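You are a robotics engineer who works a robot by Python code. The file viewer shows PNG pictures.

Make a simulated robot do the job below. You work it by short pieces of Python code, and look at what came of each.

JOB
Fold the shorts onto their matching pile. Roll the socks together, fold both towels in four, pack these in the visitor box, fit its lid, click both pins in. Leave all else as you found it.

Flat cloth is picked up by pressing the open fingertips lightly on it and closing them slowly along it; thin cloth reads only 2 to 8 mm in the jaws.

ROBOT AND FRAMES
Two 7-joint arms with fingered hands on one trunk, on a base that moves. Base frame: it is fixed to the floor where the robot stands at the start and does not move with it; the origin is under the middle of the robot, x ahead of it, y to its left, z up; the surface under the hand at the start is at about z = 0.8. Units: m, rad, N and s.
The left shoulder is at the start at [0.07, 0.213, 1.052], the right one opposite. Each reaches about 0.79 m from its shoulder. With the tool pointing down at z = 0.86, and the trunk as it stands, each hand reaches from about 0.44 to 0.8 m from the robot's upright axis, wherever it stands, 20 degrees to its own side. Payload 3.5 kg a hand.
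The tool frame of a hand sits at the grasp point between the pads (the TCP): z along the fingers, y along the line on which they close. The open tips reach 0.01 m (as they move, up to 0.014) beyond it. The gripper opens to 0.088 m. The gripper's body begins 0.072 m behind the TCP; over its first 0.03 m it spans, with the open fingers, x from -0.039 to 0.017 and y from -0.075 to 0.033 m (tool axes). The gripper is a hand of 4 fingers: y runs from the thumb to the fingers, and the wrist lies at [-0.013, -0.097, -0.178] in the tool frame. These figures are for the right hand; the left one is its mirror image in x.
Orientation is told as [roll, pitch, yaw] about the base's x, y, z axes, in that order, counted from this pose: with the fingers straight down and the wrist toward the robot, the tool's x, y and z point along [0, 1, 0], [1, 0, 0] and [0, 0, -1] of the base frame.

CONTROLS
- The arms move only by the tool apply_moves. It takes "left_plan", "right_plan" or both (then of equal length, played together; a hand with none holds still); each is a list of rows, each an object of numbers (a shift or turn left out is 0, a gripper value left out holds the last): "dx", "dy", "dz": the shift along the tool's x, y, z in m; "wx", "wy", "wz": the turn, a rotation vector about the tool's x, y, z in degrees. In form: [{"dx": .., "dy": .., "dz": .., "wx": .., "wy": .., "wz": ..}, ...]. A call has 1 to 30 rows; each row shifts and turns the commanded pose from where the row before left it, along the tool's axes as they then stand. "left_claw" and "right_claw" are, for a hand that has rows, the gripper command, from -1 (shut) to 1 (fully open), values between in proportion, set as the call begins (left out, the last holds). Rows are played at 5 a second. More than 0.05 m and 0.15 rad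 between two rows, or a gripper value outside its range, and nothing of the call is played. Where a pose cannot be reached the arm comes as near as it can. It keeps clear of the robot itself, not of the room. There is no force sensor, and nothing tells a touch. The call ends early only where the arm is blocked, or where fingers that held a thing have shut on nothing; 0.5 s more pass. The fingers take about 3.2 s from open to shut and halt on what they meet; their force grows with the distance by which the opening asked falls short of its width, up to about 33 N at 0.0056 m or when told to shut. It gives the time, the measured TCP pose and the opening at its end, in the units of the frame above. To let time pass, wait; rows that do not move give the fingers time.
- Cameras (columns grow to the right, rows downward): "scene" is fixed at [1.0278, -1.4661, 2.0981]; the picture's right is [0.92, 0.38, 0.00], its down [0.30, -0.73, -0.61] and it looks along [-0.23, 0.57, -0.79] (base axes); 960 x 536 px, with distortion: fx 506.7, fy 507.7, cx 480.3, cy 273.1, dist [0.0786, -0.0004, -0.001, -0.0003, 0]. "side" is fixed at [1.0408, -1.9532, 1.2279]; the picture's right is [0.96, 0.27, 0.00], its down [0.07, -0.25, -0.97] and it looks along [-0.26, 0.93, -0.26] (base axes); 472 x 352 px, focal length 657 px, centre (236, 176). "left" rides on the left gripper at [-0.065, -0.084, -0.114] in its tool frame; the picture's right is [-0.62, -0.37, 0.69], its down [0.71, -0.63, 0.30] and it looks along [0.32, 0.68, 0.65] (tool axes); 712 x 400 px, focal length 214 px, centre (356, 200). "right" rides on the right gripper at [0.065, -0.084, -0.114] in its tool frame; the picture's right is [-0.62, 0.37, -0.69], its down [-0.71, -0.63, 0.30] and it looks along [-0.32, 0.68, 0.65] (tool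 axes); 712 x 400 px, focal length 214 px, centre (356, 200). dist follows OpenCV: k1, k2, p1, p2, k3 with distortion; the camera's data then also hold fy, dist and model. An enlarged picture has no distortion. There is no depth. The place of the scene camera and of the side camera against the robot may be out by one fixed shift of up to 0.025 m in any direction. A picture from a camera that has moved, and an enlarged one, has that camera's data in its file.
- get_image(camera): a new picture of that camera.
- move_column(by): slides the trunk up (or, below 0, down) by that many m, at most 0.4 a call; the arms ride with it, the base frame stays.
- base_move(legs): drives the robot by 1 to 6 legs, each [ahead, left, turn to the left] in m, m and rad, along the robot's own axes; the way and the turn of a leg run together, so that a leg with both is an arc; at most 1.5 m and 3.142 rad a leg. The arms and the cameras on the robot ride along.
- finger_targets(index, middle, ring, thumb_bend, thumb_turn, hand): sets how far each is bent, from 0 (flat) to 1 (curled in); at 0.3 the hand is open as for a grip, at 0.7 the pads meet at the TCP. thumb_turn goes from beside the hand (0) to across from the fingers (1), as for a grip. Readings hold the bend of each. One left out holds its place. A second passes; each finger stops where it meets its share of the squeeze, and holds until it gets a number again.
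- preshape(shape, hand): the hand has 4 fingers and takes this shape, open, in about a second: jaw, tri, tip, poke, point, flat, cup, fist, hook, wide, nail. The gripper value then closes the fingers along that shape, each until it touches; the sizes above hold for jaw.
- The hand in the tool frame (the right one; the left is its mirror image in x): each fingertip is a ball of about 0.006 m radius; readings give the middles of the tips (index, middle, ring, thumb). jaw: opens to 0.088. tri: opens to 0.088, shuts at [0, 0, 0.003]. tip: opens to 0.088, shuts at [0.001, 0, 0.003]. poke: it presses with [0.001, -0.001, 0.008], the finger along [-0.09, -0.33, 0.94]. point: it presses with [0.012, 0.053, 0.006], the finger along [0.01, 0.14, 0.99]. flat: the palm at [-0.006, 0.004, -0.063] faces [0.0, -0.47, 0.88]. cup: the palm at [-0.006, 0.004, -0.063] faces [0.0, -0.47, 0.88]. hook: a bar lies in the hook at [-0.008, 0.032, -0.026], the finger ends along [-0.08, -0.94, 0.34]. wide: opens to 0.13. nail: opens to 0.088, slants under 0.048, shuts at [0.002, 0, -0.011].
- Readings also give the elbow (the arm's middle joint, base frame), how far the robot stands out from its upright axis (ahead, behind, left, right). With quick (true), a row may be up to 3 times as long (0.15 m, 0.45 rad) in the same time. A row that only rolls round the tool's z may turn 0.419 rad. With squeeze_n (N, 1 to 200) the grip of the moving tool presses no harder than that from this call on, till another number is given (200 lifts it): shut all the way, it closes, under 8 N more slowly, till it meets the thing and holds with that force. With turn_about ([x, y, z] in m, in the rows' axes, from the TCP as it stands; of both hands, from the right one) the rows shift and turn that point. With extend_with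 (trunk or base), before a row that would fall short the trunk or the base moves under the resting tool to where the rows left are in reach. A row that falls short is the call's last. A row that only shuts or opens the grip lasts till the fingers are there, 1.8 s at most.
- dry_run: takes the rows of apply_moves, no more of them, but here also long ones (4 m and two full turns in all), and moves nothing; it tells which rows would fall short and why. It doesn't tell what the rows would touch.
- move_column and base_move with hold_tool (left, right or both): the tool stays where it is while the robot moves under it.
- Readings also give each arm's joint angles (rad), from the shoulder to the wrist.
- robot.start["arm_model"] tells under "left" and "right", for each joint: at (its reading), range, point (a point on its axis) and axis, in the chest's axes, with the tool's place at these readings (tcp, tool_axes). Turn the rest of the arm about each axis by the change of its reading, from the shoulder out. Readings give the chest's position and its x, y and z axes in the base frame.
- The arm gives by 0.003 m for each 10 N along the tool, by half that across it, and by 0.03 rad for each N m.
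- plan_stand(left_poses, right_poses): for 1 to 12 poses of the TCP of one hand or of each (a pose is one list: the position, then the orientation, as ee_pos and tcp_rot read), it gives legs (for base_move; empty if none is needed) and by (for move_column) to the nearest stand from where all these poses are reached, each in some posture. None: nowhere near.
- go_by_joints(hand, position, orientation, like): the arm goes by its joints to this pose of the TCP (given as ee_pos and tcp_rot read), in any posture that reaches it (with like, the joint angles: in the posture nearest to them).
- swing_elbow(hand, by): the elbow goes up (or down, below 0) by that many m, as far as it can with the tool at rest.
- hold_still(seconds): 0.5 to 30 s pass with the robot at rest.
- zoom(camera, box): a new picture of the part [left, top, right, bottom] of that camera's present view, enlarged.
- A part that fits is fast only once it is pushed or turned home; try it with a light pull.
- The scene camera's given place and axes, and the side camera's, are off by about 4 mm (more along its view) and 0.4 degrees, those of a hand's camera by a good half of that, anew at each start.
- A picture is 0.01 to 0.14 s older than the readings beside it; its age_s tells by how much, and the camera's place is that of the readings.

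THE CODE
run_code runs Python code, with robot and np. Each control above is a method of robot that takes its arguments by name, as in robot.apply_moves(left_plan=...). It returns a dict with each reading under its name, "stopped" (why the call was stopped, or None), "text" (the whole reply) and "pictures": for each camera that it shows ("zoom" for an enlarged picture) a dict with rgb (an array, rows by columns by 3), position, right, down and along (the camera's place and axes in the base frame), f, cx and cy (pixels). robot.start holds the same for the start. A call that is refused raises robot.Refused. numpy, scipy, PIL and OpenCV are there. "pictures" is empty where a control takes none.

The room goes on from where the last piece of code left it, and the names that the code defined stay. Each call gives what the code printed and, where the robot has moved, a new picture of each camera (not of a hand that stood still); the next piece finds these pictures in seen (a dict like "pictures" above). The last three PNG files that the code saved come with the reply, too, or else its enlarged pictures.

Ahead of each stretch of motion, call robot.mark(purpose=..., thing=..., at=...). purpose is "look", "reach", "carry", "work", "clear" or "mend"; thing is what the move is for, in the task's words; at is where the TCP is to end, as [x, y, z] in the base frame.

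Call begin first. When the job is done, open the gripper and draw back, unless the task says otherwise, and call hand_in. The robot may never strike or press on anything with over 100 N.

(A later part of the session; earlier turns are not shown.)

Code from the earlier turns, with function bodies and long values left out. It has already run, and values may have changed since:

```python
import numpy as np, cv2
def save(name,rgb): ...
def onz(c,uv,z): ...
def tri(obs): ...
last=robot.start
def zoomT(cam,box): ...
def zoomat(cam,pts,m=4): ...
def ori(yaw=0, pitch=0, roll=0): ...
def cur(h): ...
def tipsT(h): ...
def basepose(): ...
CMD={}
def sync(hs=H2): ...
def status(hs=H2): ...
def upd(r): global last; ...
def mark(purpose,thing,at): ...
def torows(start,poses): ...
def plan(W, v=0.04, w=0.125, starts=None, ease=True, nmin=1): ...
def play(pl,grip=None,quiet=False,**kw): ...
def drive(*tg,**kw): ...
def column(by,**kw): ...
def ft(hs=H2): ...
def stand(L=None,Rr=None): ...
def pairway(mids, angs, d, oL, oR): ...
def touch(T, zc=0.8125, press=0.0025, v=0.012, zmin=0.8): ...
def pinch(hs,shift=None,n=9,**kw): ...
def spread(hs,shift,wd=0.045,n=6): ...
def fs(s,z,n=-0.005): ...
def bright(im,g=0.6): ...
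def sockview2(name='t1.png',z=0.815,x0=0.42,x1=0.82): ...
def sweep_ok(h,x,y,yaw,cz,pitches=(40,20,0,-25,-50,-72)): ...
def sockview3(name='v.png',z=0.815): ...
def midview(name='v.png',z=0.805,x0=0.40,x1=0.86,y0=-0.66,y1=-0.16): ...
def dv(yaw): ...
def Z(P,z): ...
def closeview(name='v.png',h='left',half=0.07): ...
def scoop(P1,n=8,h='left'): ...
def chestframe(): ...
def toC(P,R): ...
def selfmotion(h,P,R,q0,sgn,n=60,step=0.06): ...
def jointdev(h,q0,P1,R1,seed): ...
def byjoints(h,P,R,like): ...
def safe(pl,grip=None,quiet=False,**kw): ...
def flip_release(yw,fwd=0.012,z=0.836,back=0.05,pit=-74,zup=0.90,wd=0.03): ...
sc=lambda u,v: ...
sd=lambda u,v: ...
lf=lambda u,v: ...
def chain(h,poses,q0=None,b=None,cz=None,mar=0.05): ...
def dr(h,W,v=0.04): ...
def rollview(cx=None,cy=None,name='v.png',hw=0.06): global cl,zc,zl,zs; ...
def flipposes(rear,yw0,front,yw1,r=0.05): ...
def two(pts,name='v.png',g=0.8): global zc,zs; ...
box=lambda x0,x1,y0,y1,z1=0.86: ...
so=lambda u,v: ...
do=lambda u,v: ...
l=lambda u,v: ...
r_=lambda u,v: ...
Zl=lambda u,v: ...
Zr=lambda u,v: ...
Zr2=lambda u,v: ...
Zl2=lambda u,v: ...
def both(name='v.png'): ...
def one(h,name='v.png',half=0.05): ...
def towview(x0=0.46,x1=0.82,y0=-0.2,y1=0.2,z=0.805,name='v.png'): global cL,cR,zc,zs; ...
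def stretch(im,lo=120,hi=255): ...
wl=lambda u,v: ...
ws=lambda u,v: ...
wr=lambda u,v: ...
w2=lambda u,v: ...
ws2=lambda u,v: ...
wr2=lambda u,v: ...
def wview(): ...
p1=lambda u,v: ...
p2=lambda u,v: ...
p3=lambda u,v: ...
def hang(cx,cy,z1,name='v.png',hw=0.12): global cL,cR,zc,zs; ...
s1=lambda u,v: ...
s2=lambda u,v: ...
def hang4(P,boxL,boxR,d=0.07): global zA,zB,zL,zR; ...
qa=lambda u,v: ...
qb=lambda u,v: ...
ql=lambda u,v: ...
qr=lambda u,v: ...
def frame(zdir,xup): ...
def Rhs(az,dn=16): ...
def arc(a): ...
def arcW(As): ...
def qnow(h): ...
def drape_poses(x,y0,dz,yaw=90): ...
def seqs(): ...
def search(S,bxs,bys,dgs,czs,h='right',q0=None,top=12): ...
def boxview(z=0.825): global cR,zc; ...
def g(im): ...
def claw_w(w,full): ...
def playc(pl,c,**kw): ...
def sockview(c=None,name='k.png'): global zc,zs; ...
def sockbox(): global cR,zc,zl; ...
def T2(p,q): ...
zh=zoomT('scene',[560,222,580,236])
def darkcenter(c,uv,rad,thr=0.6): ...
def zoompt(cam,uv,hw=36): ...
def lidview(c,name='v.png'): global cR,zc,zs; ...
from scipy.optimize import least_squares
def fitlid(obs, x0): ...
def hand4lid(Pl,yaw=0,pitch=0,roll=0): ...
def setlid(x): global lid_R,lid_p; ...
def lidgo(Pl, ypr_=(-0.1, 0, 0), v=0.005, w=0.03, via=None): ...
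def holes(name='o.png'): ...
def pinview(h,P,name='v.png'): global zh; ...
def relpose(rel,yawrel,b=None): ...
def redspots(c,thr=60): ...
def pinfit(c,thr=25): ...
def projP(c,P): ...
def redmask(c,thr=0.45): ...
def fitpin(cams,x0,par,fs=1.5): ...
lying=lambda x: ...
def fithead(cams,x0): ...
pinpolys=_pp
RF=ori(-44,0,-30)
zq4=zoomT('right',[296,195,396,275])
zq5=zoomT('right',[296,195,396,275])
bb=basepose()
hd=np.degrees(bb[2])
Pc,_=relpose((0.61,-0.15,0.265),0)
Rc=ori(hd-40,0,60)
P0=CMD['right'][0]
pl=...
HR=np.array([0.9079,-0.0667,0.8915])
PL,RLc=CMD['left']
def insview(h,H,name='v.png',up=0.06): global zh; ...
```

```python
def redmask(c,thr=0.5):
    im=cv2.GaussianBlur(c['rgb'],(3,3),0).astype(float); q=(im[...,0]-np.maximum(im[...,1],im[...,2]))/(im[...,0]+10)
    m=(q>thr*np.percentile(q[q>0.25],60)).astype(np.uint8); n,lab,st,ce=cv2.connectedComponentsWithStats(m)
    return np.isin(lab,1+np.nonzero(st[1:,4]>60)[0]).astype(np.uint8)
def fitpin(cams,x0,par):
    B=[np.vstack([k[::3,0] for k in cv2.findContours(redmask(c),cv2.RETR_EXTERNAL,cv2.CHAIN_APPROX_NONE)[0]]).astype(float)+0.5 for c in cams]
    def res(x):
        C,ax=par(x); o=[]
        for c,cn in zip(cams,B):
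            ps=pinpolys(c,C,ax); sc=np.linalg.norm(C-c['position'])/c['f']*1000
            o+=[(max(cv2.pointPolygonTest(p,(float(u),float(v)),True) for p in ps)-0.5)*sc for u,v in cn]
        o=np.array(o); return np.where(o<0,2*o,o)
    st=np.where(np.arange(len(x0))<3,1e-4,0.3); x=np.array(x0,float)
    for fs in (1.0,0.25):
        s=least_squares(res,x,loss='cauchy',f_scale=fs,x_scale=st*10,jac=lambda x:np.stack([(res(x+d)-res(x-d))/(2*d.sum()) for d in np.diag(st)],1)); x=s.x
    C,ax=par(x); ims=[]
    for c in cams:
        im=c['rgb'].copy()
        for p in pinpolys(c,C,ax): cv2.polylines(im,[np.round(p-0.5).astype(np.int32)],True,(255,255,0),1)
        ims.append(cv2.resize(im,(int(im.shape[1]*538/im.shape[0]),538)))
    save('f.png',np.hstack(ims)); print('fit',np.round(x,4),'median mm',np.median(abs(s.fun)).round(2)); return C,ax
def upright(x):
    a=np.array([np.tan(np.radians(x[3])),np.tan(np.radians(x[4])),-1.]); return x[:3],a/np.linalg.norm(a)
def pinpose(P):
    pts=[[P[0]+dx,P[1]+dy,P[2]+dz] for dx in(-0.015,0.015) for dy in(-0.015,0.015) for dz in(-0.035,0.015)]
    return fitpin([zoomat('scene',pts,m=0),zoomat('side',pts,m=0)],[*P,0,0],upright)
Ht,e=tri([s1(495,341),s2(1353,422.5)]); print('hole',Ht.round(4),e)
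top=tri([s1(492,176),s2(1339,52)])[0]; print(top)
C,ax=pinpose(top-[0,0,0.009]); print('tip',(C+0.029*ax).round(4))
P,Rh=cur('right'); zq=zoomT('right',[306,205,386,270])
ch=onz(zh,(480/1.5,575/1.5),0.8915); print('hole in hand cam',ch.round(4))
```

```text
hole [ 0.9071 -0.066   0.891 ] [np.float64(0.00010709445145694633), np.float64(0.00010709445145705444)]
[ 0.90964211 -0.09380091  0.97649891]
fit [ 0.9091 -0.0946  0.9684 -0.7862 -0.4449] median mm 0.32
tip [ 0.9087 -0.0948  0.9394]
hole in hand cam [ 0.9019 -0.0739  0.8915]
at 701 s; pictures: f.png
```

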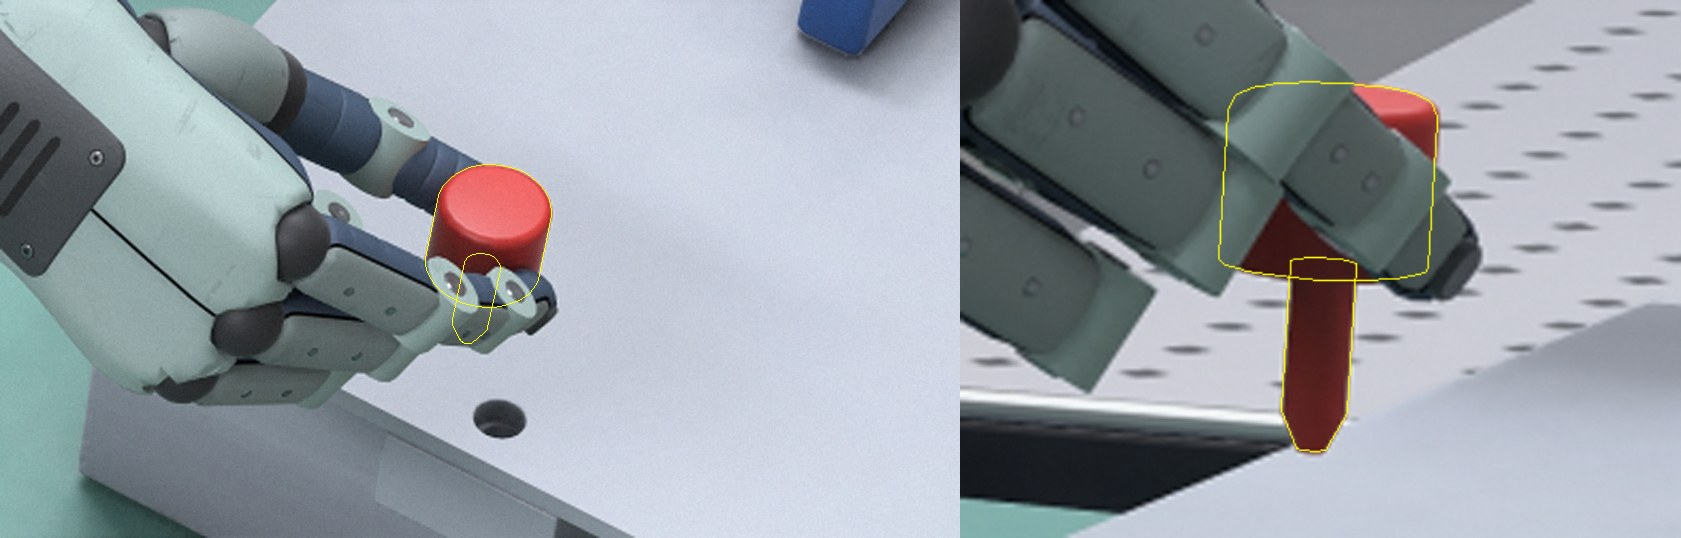

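```python
HR=np.array([0.9073,-0.0662,0.891]); tip=C+0.029*ax
P0,R=CMD['right']; d=HR+[0,0,0.004]-tip
mark('carry','pin',P0+d-[0,0,0.024])
safe(plan({'right':[(P0+d+[0,-0.003,0.016],R),(P0+d,R)]},v=[0.012,0.006])); ft(['right'])
insview('right',HR,up=0.05)
C,ax=pinpose(HR+[0,0,0.033]); print('tip',(C+0.029*ax).round(4),'off mm',((C+0.029*ax-HR)*1000).round(1))
```

```text
t 703.0 base 0.288 0.033 2.0 chest z 1.190 
  right [ 0.9032 -0.07    0.9198] ypr [-37.7  -0.   60.1] err mm [-1.2  0.8  0.2] w 0.0179 q [ 1.7   0.62  0.69  1.8  -0.23  0.88  0.09]
  tips right [[0.0, 12.8, 3.3], [-7.2, -1.6, -49.5], [-21.4, -4.0, -55.6], [0.4, -17.4, 2.0]] z [0.9182 0.9382 0.929  0.9191]
fit [ 0.9052 -0.0641  0.9242  0.5714 -1.6297] median mm 0.34
tip [ 0.9054 -0.0649  0.8953] off mm [-1.9  1.3  4.3]
at 703 s; pictures: scene, right, side, v.png, h.png, f.png
```

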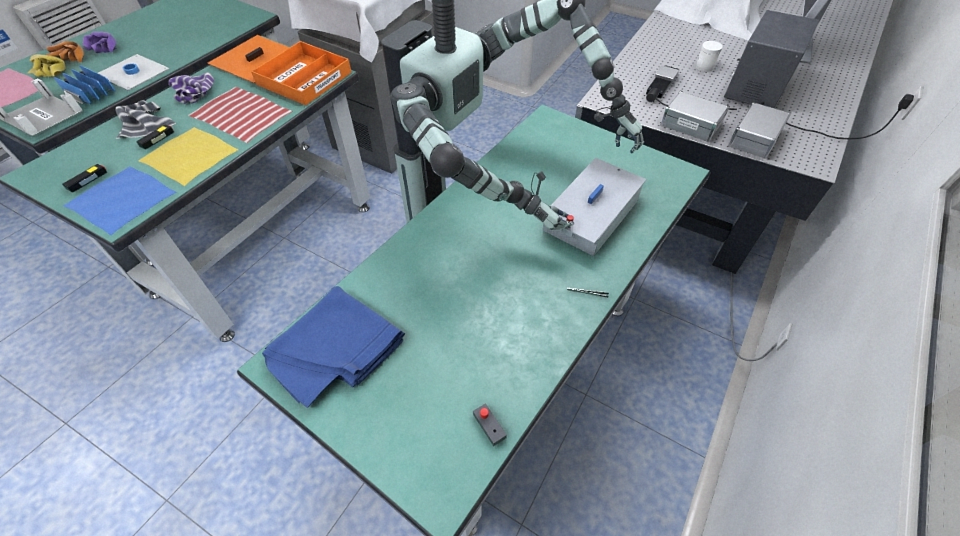

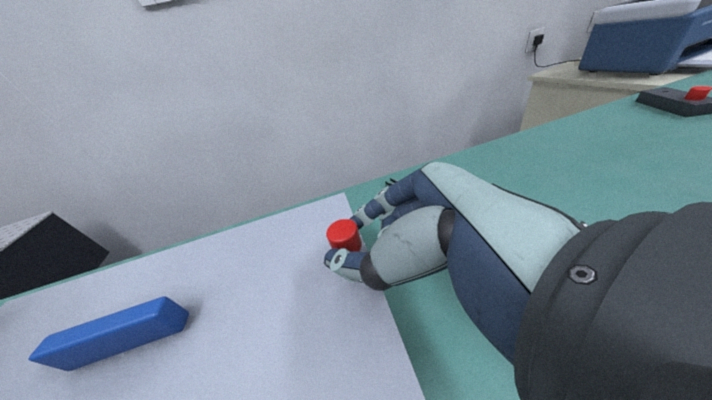

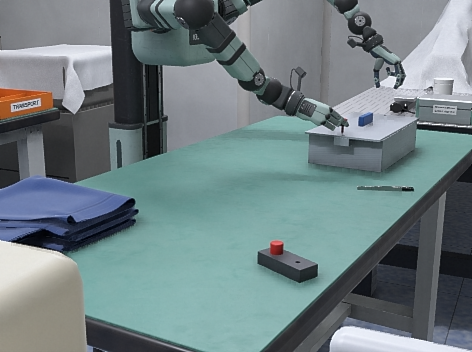

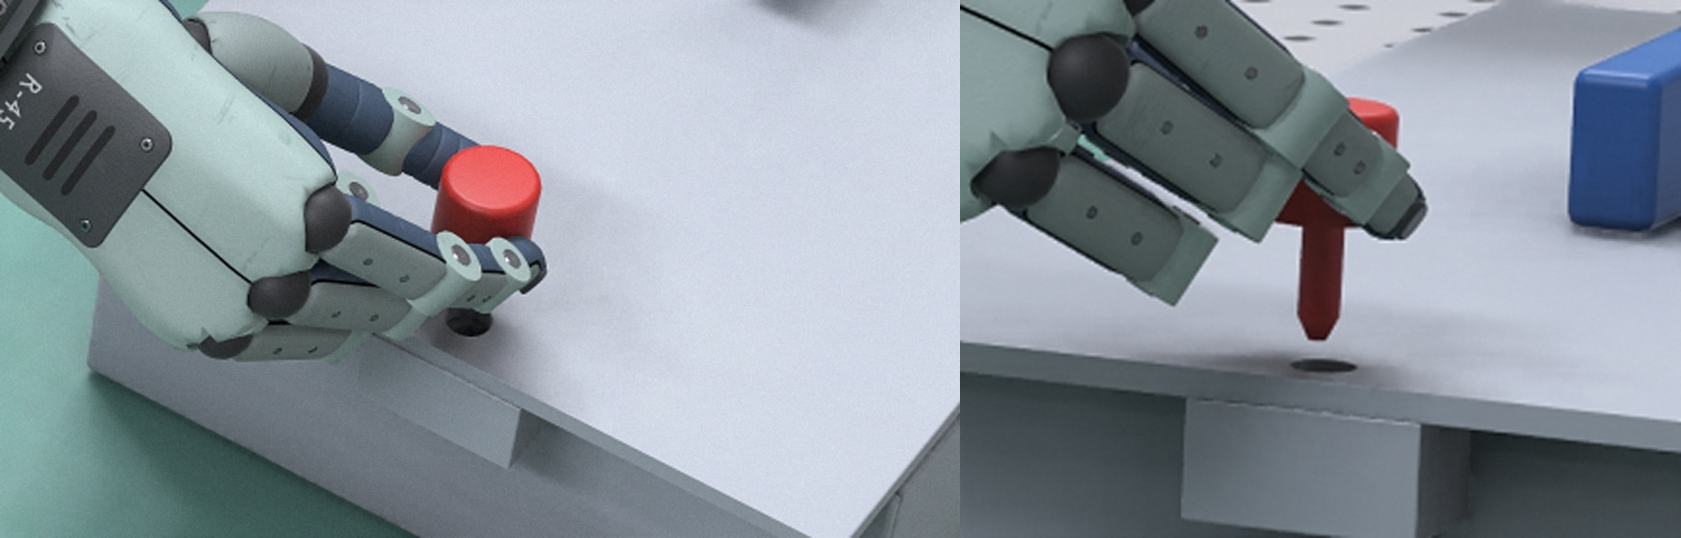

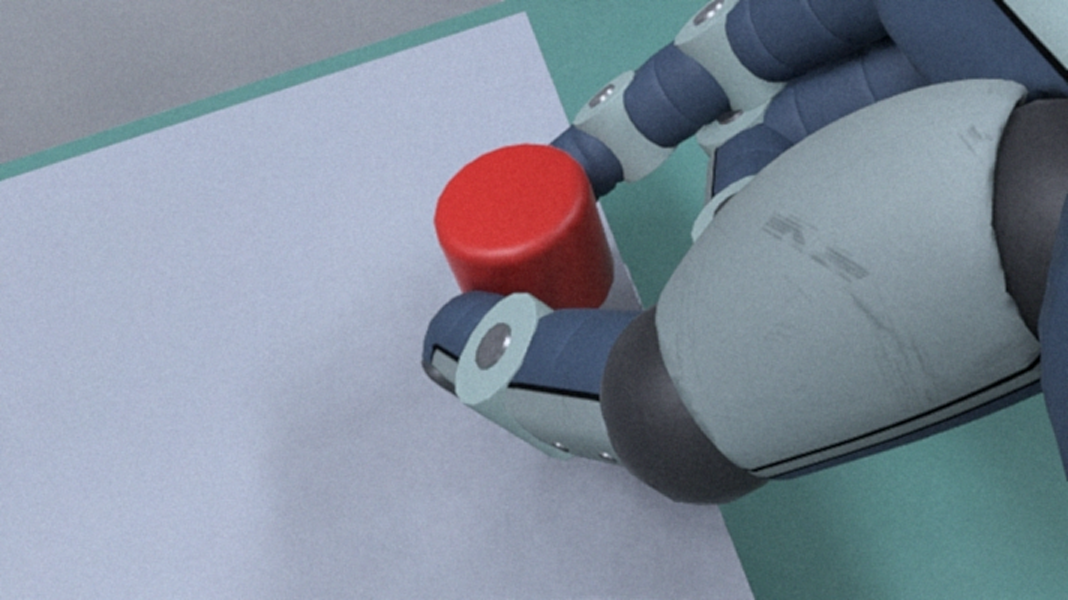

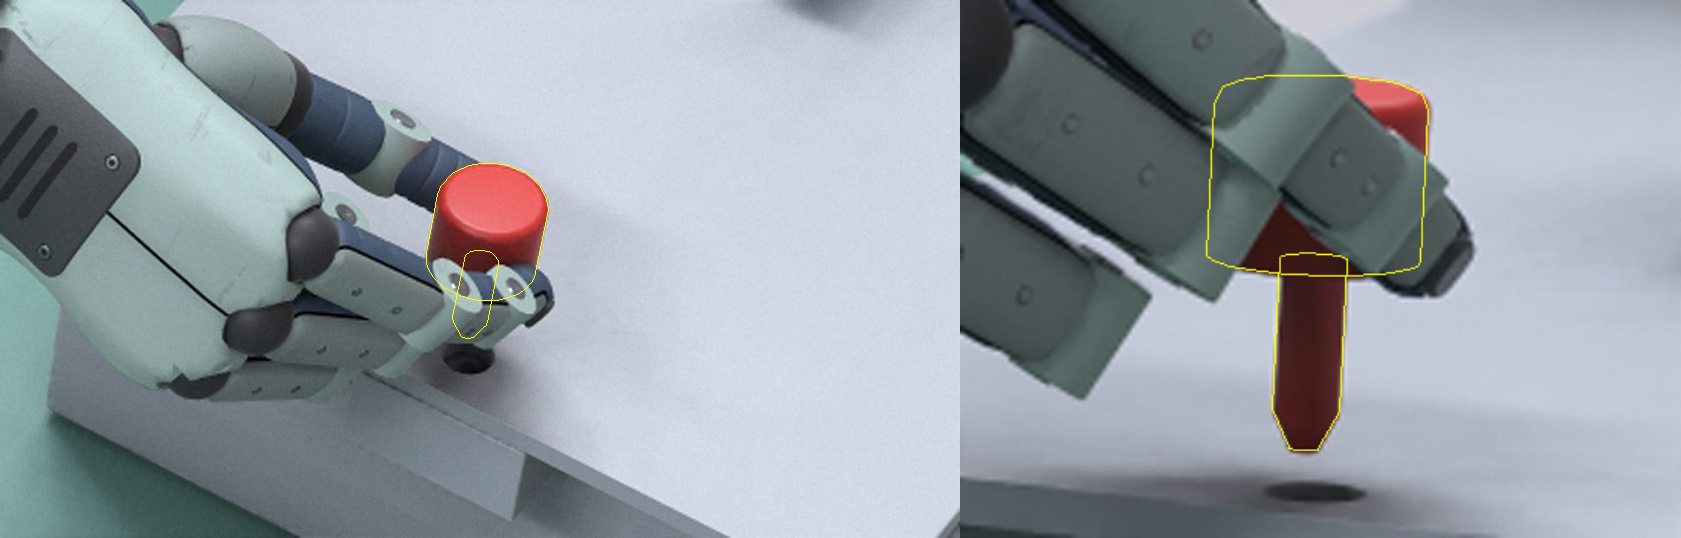

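```python
import inspect
status()
```

```text
t 703.0 base 0.288 0.033 2.0 chest z 1.190 
  left [0.9016 0.2995 0.9765] ypr [ 4.9  0.1 -0.1] err mm [-0.5  1.5 -0.2] w 0.0392 q [ 2.22  0.42  0.42  1.56  0.44  0.   -0.39]
  right [ 0.9032 -0.07    0.9198] ypr [-37.7  -0.   60.1] err mm [-1.2  0.8  0.2] w 0.0179 q [ 1.7   0.62  0.69  1.8  -0.23  0.88  0.09]
at 703 s; pictures: none, as the robot has not moved
```

```python
HR=np.array([0.9073,-0.0662,0.891]); HL=np.array([0.9093,0.2797,0.8915])
C,ax=pinpose([0.905,-0.065,0.924])
print(C,ax,C+0.029*ax)
ft(['right'])
insview('right',HR)
```

```text
fit [ 0.9052 -0.064   0.9242  0.5595 -1.5957] median mm 0.36
[ 0.90515429 -0.06404401  0.9242443 ] [ 0.00976113 -0.02784606 -0.99956456] [ 0.90543737 -0.06485155  0.89525693]
  tips right [[0.0, 12.8, 3.3], [-7.2, -1.6, -49.5], [-21.4, -4.0, -55.6], [0.4, -17.4, 2.0]] z [0.9182 0.9382 0.929  0.9191]
at 703 s; pictures: f.png, v.png, h.png
```

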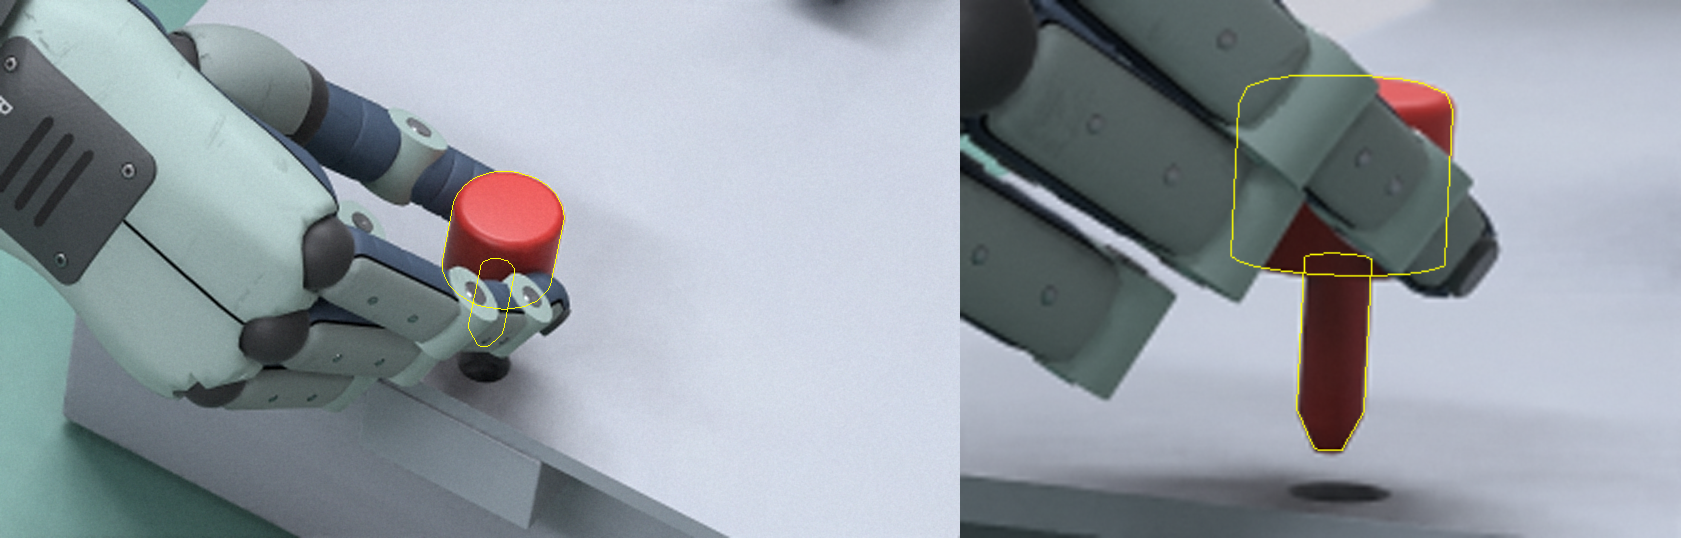

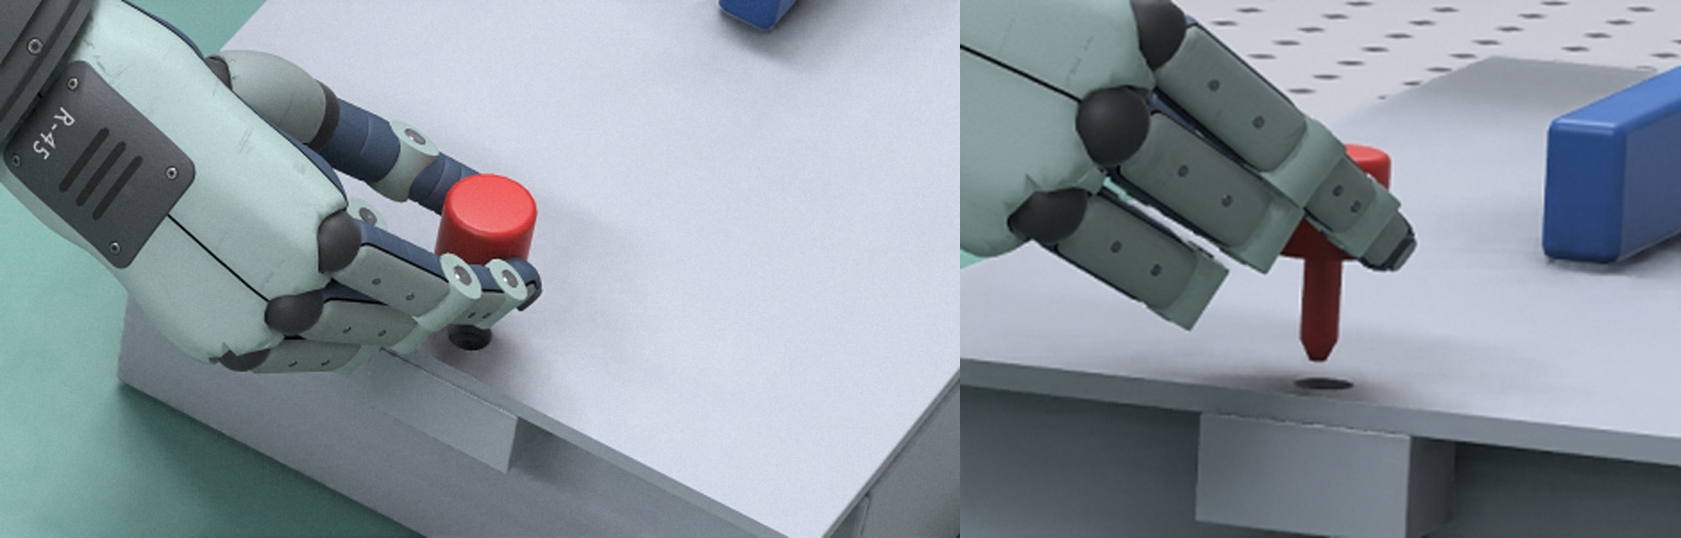

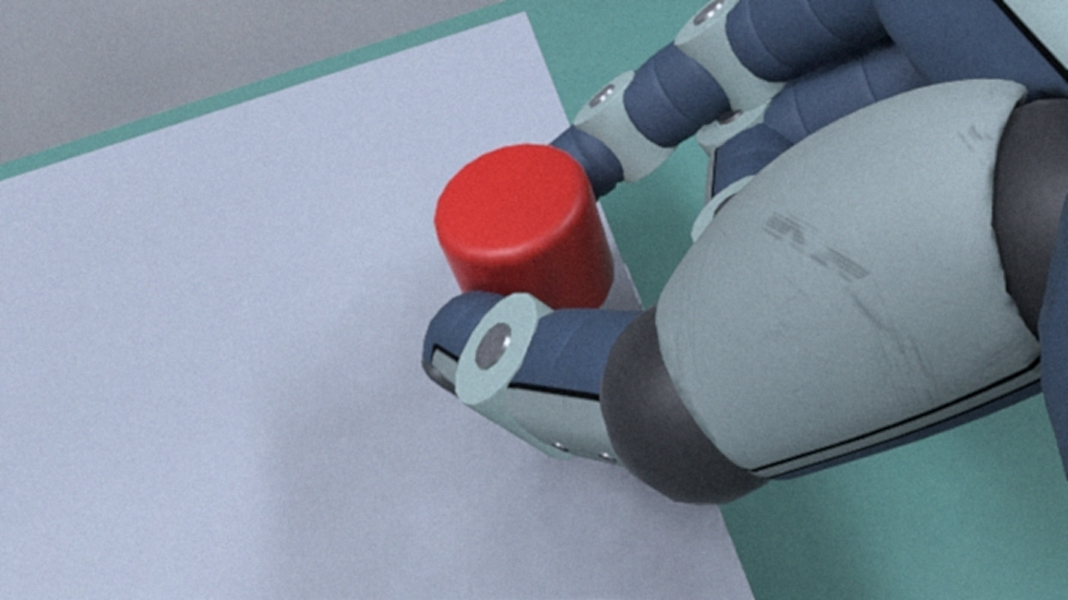

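```python
P,R=CMD['right']
P1=P+np.array([0.0017,-0.001,-0.002]); P2=P1+np.array([0,0,-0.017])
mark('carry','pin',P2)
safe(plan({'right':[(P1,R),(P2,R)]},v=[0.002,0.004]))
ft(['right'])
C,ax=pinpose(C+(P2-P)); print(C,ax)
insview('right',HR)
```

```text
t 704.7 base 0.288 0.033 2.0 chest z 1.190 
  right [ 0.9056 -0.0713  0.9027] ypr [-37.7   0.1  60.2] err mm [-0.5  0.4  2.1] w 0.0179 q [ 1.66  0.59  0.66  1.75 -0.3   0.87  0.07]
  tips right [[0.6, 14.3, 3.7], [-7.2, -1.6, -49.5], [-21.4, -4.0, -55.6], [0.2, -16.2, 1.8]] z [0.9014 0.921  0.9117 0.902 ]
fit [  0.9073  -0.0643   0.9072   8.2232 -15.8313] median mm 0.49
[ 0.90732546 -0.06427337  0.90720116] [ 0.1377095  -0.27020722 -0.95290301]
at 705 s; pictures: scene, right, side, f.png, v.png, h.png
```

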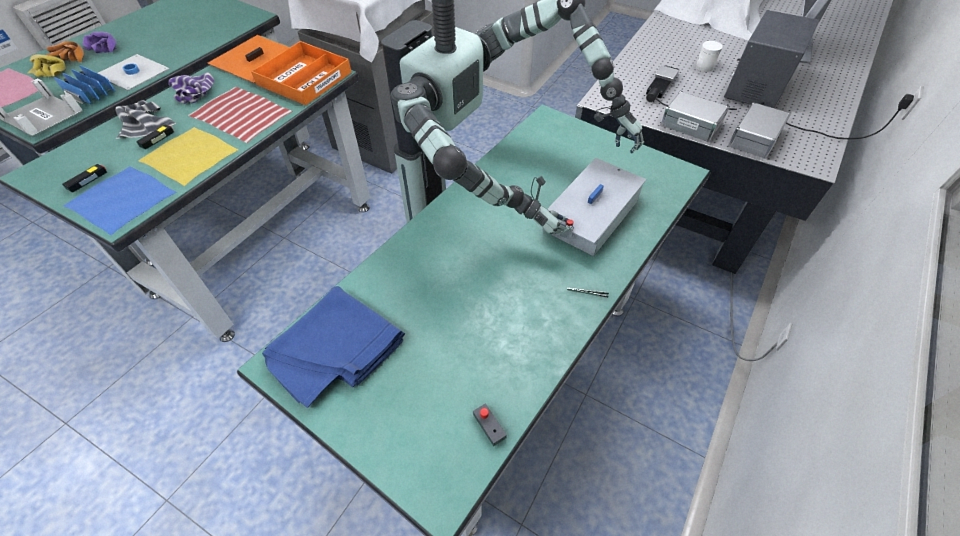

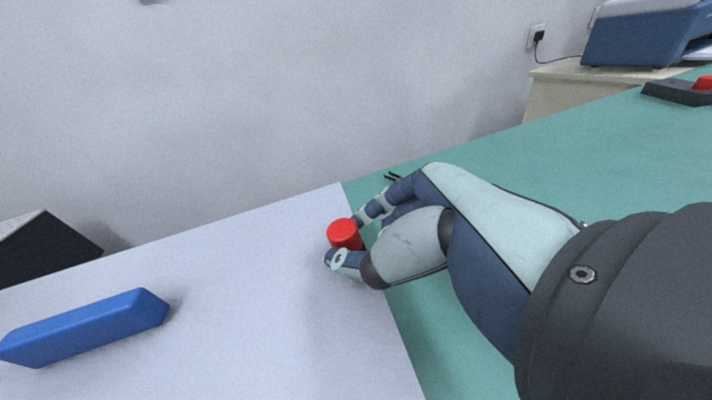

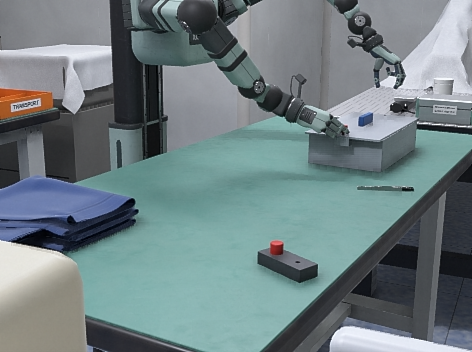

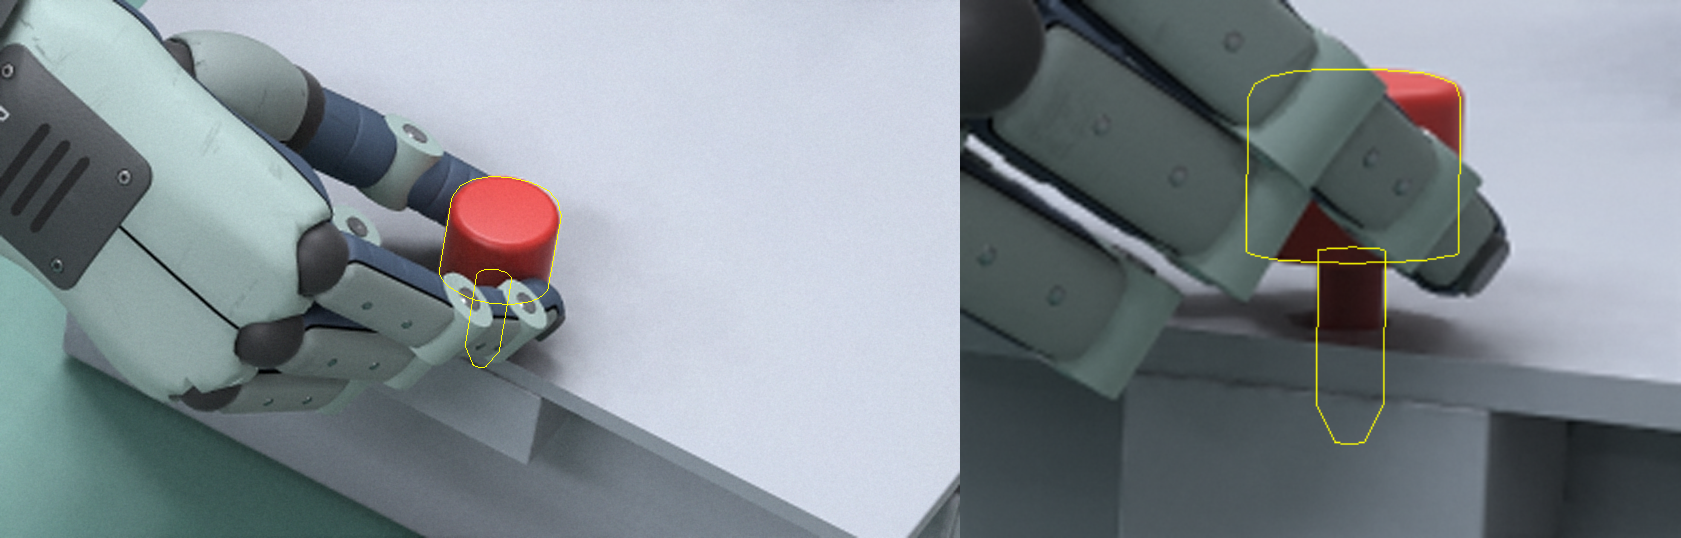

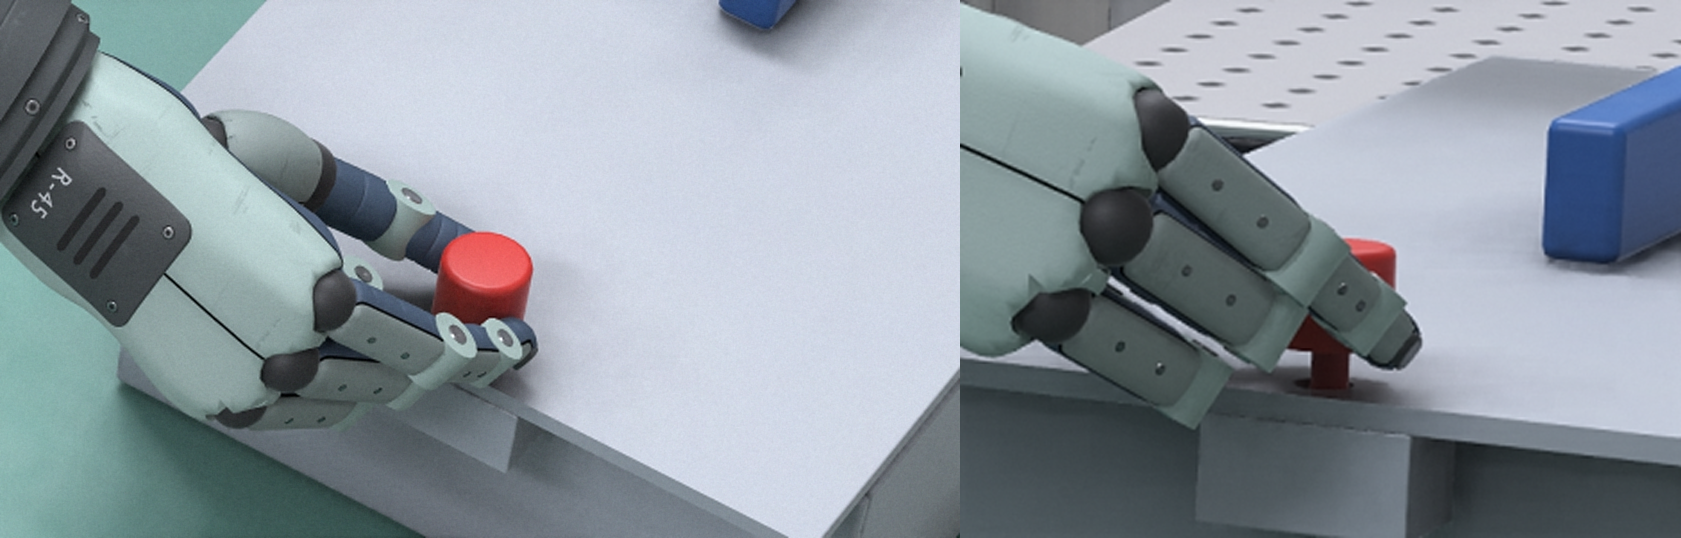

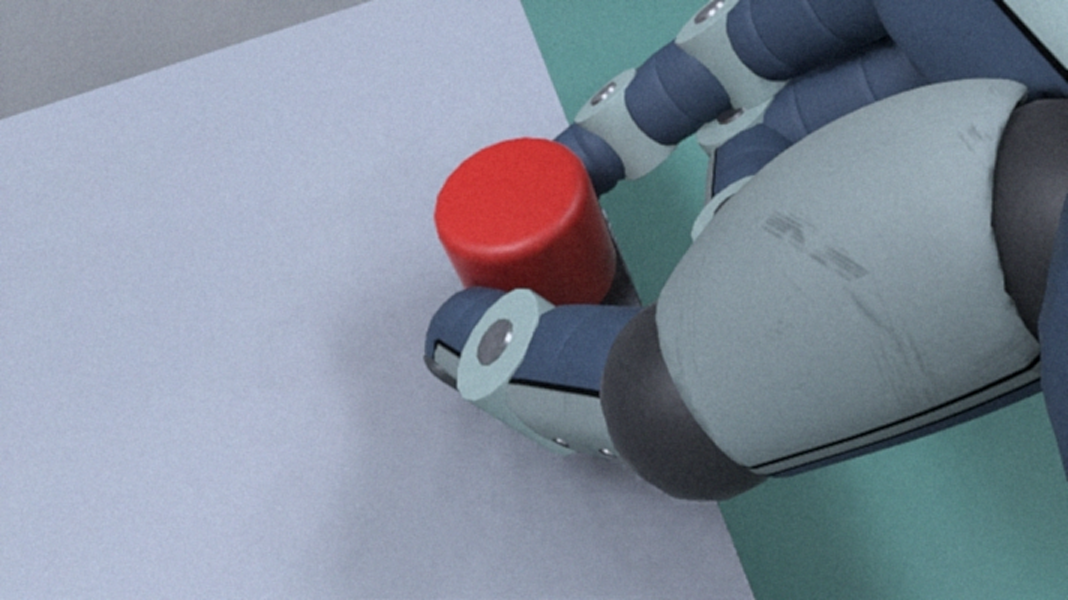

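```python
for p in (0,19):
    print(p, (ori(-10,p,0)@np.array([-0.09,-0.33,0.94])).round(3))
for r in (-5,5): print(r,(ori(-10,19,r)@np.array([-0.09,-0.33,0.94])).round(3))
P,R=CMD['right']
Rp=ori(-10,19,5)
Pup=np.array([0.903,-0.069,0.945])
pl=plan({'right':[(P+np.array([0,0,0.028]),R),(Pup,Rp)]},v=[0.012,0.03])
print(len(pl['right']))
print(robot.dry_run(right_plan=torows(CMD['right'],pl['right']))['text'][:400])
```

```text
0 [-0.341 -0.031 -0.94 ]
19 [-0.022 -0.088 -0.996]
-5 [-0.039 -0.167 -0.985]
5 [-0.006 -0.007 -1.   ]
12
every row is in reach
right fingertips at the last pose, as now bent (base frame): [[0.87, -0.295, 0.947], [0.836, -0.293, 0.99], [0.827, -0.304, 0.994], [0.844, -0.284, 0.938]]
at 705 s; pictures: scene, side
```

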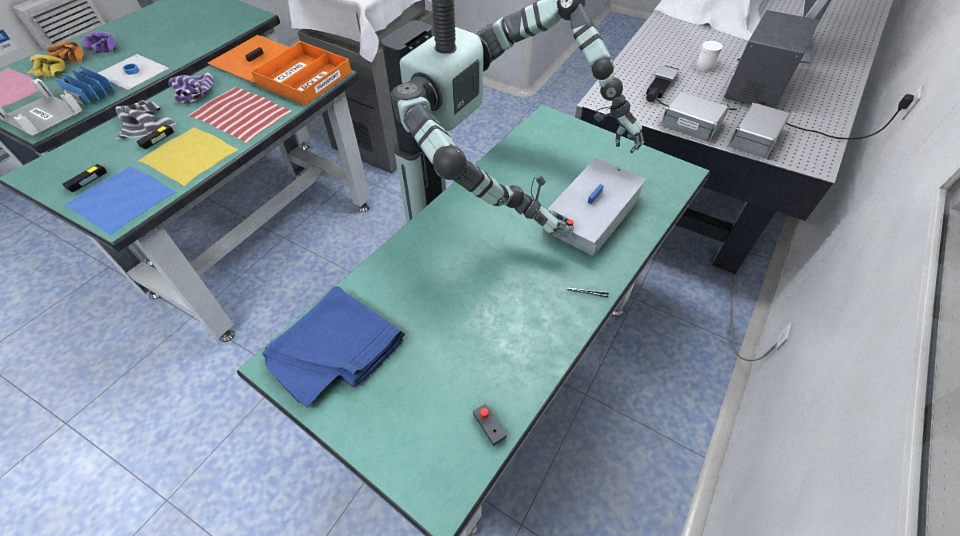

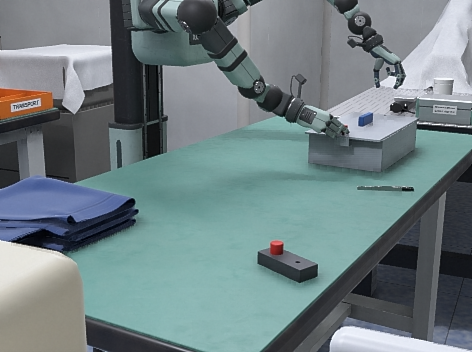

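```python
P,R=CMD['right']
mark('clear','pin',P+np.array([0,0,0.028]))
play({'right':[(P+np.array([0,0,0.002]),R)]*3},grip={'right':0.04},quiet=True)
print(last['right_grip_width'])
Pup=np.array([0.903,-0.069,0.95])
mark('reach','pin',Pup)
if last['right_grip_width']>0.03:
    safe(plan({'right':[(P+np.array([0,0,0.032]),R),(Pup,Rp)]},v=[0.012,0.03]))
    upd(robot.preshape(shape='poke',hand='right')); sync(); status(['right']); ft(['right'])
insview('right',HR)
```

```text
0.0329
t 708.7 base 0.288 0.033 2.0 chest z 1.190 
  right [ 0.902  -0.0675  0.9509] ypr [-10.   19.3   4.9] err mm [-1.   1.5  0.9] w 0.0406 q [1.96 0.28 0.82 1.75 0.86 0.72 0.07]
t 710.3 base 0.288 0.033 2.0 chest z 1.190 
  right [ 0.9022 -0.068   0.9511] ypr [-10.   19.2   4.8] err mm [0. 0. 0.] w 0.0000 q [1.97 0.28 0.82 1.75 0.86 0.72 0.06]
  tips right [[1.3, 5.6, 4.2], [-7.8, -3.5, -33.4], [-21.1, -6.1, -42.7], [10.1, 2.0, -30.6]] z [0.9491 0.9808 0.9876 0.9814]
at 710 s; pictures: scene, right, side, v.png, h.png
```

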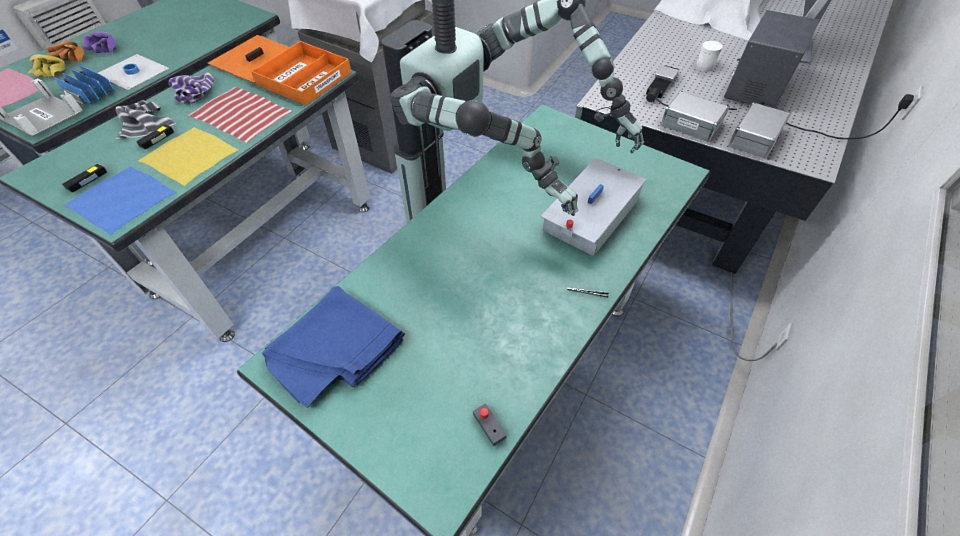

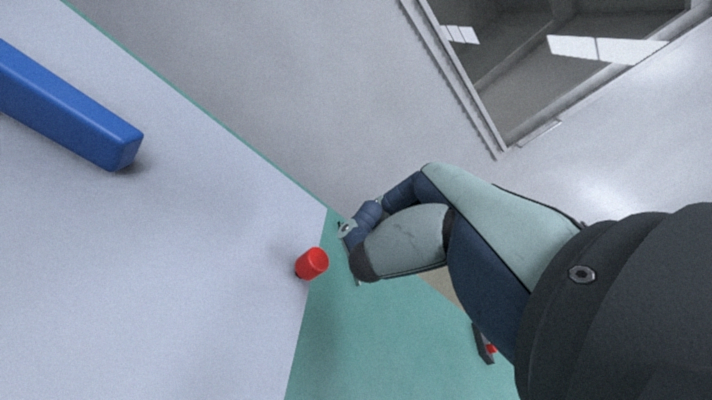

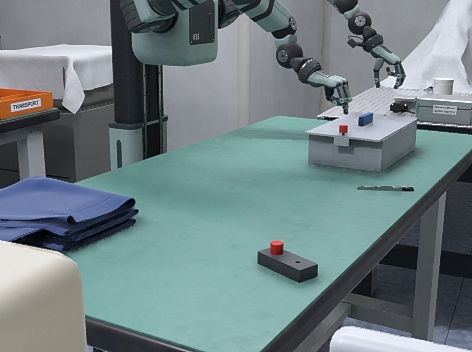

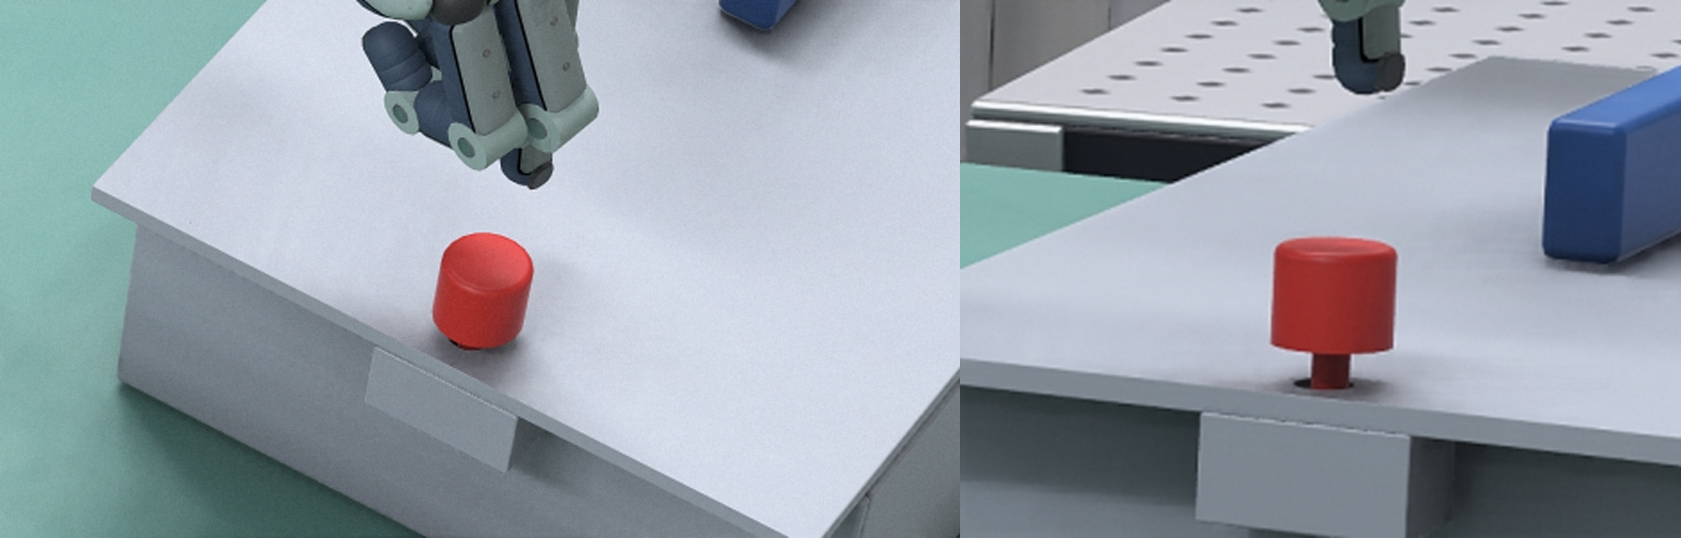

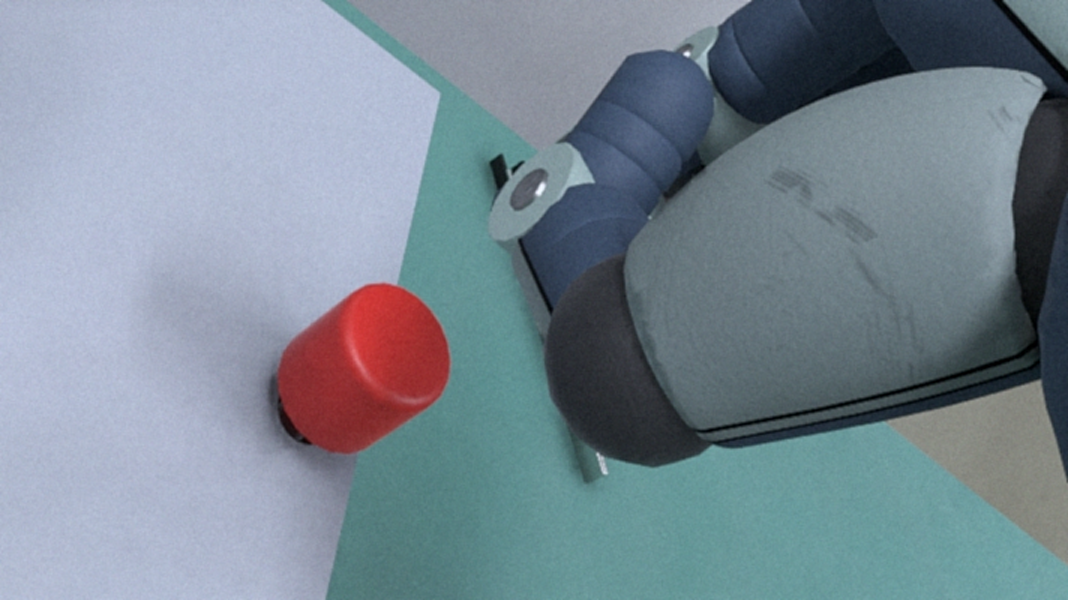

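```python
top=tri([s1(487,261),s2(1335,245)]); tipb=tri([s1(527,167),s2(1368,63)])
print(top,tipb,tipsT('right')[0])
C,ax=pinpose([0.908,-0.065,0.907]); print(C,ax)
```

```text
(array([ 0.90763115, -0.06557909,  0.91650461]), [np.float64(0.0001379591986095586), np.float64(0.00013795919860984843)]) (array([ 0.91198961, -0.06420474,  0.94976012]), [np.float64(0.00019500526894949434), np.float64(0.00019500526894954476)]) [ 0.90899485 -0.06748318  0.94909158]
fit [ 0.9082 -0.0659  0.9075  1.1499 -1.7869] median mm 0.21
[ 0.90815908 -0.06594943  0.90747582] [ 0.02005888 -0.03117644 -0.9993126 ]
at 710 s; pictures: f.png
```

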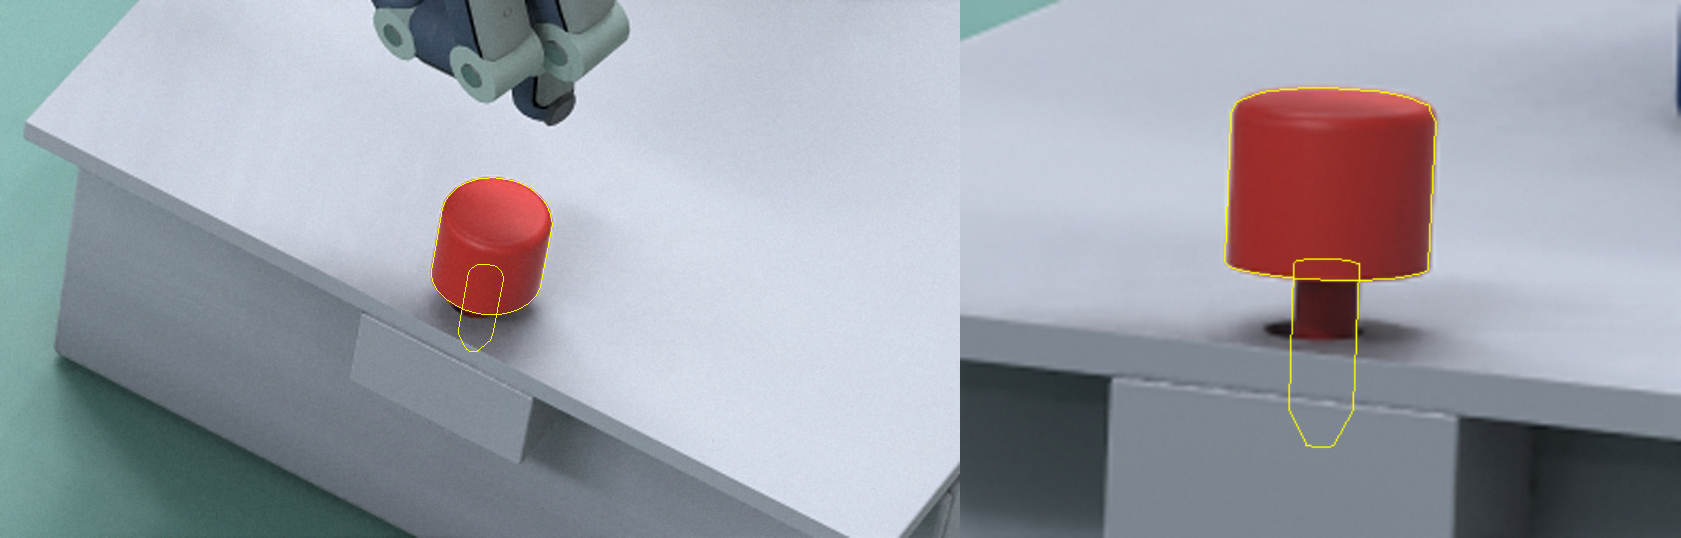

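```python
P,R=CMD['right']; Pk0=P+np.array([-0.004,-0.0015,0])
mark('work','pin',Pk0+np.array([0,0,-0.0385]))
safe(plan({'right':[(Pk0+np.array([0,0,-0.018]),R),(Pk0+np.array([0,0,-0.026]),R),(Pk0+np.array([0,0,-0.0385]),R)]},v=[0.01,0.005,0.0025]))
ft(['right'])
insview('right',HR)
```

```text
t 712.8 base 0.288 0.033 2.0 chest z 1.191 
  right [ 0.8977 -0.0686  0.9205] ypr [-10.2  19.8   5. ] err mm [-0.5  0.9  7.9] w 0.0000 q [1.9  0.26 0.78 1.72 0.8  0.78 0.06]
  tips right [[1.5, -0.3, 2.2], [-7.1, -2.9, -38.5], [-21.9, -6.1, -46.1], [5.5, -2.2, -33.8]] z [0.9185 0.955  0.9599 0.9519]
at 713 s; pictures: scene, right, side, v.png, h.png
```

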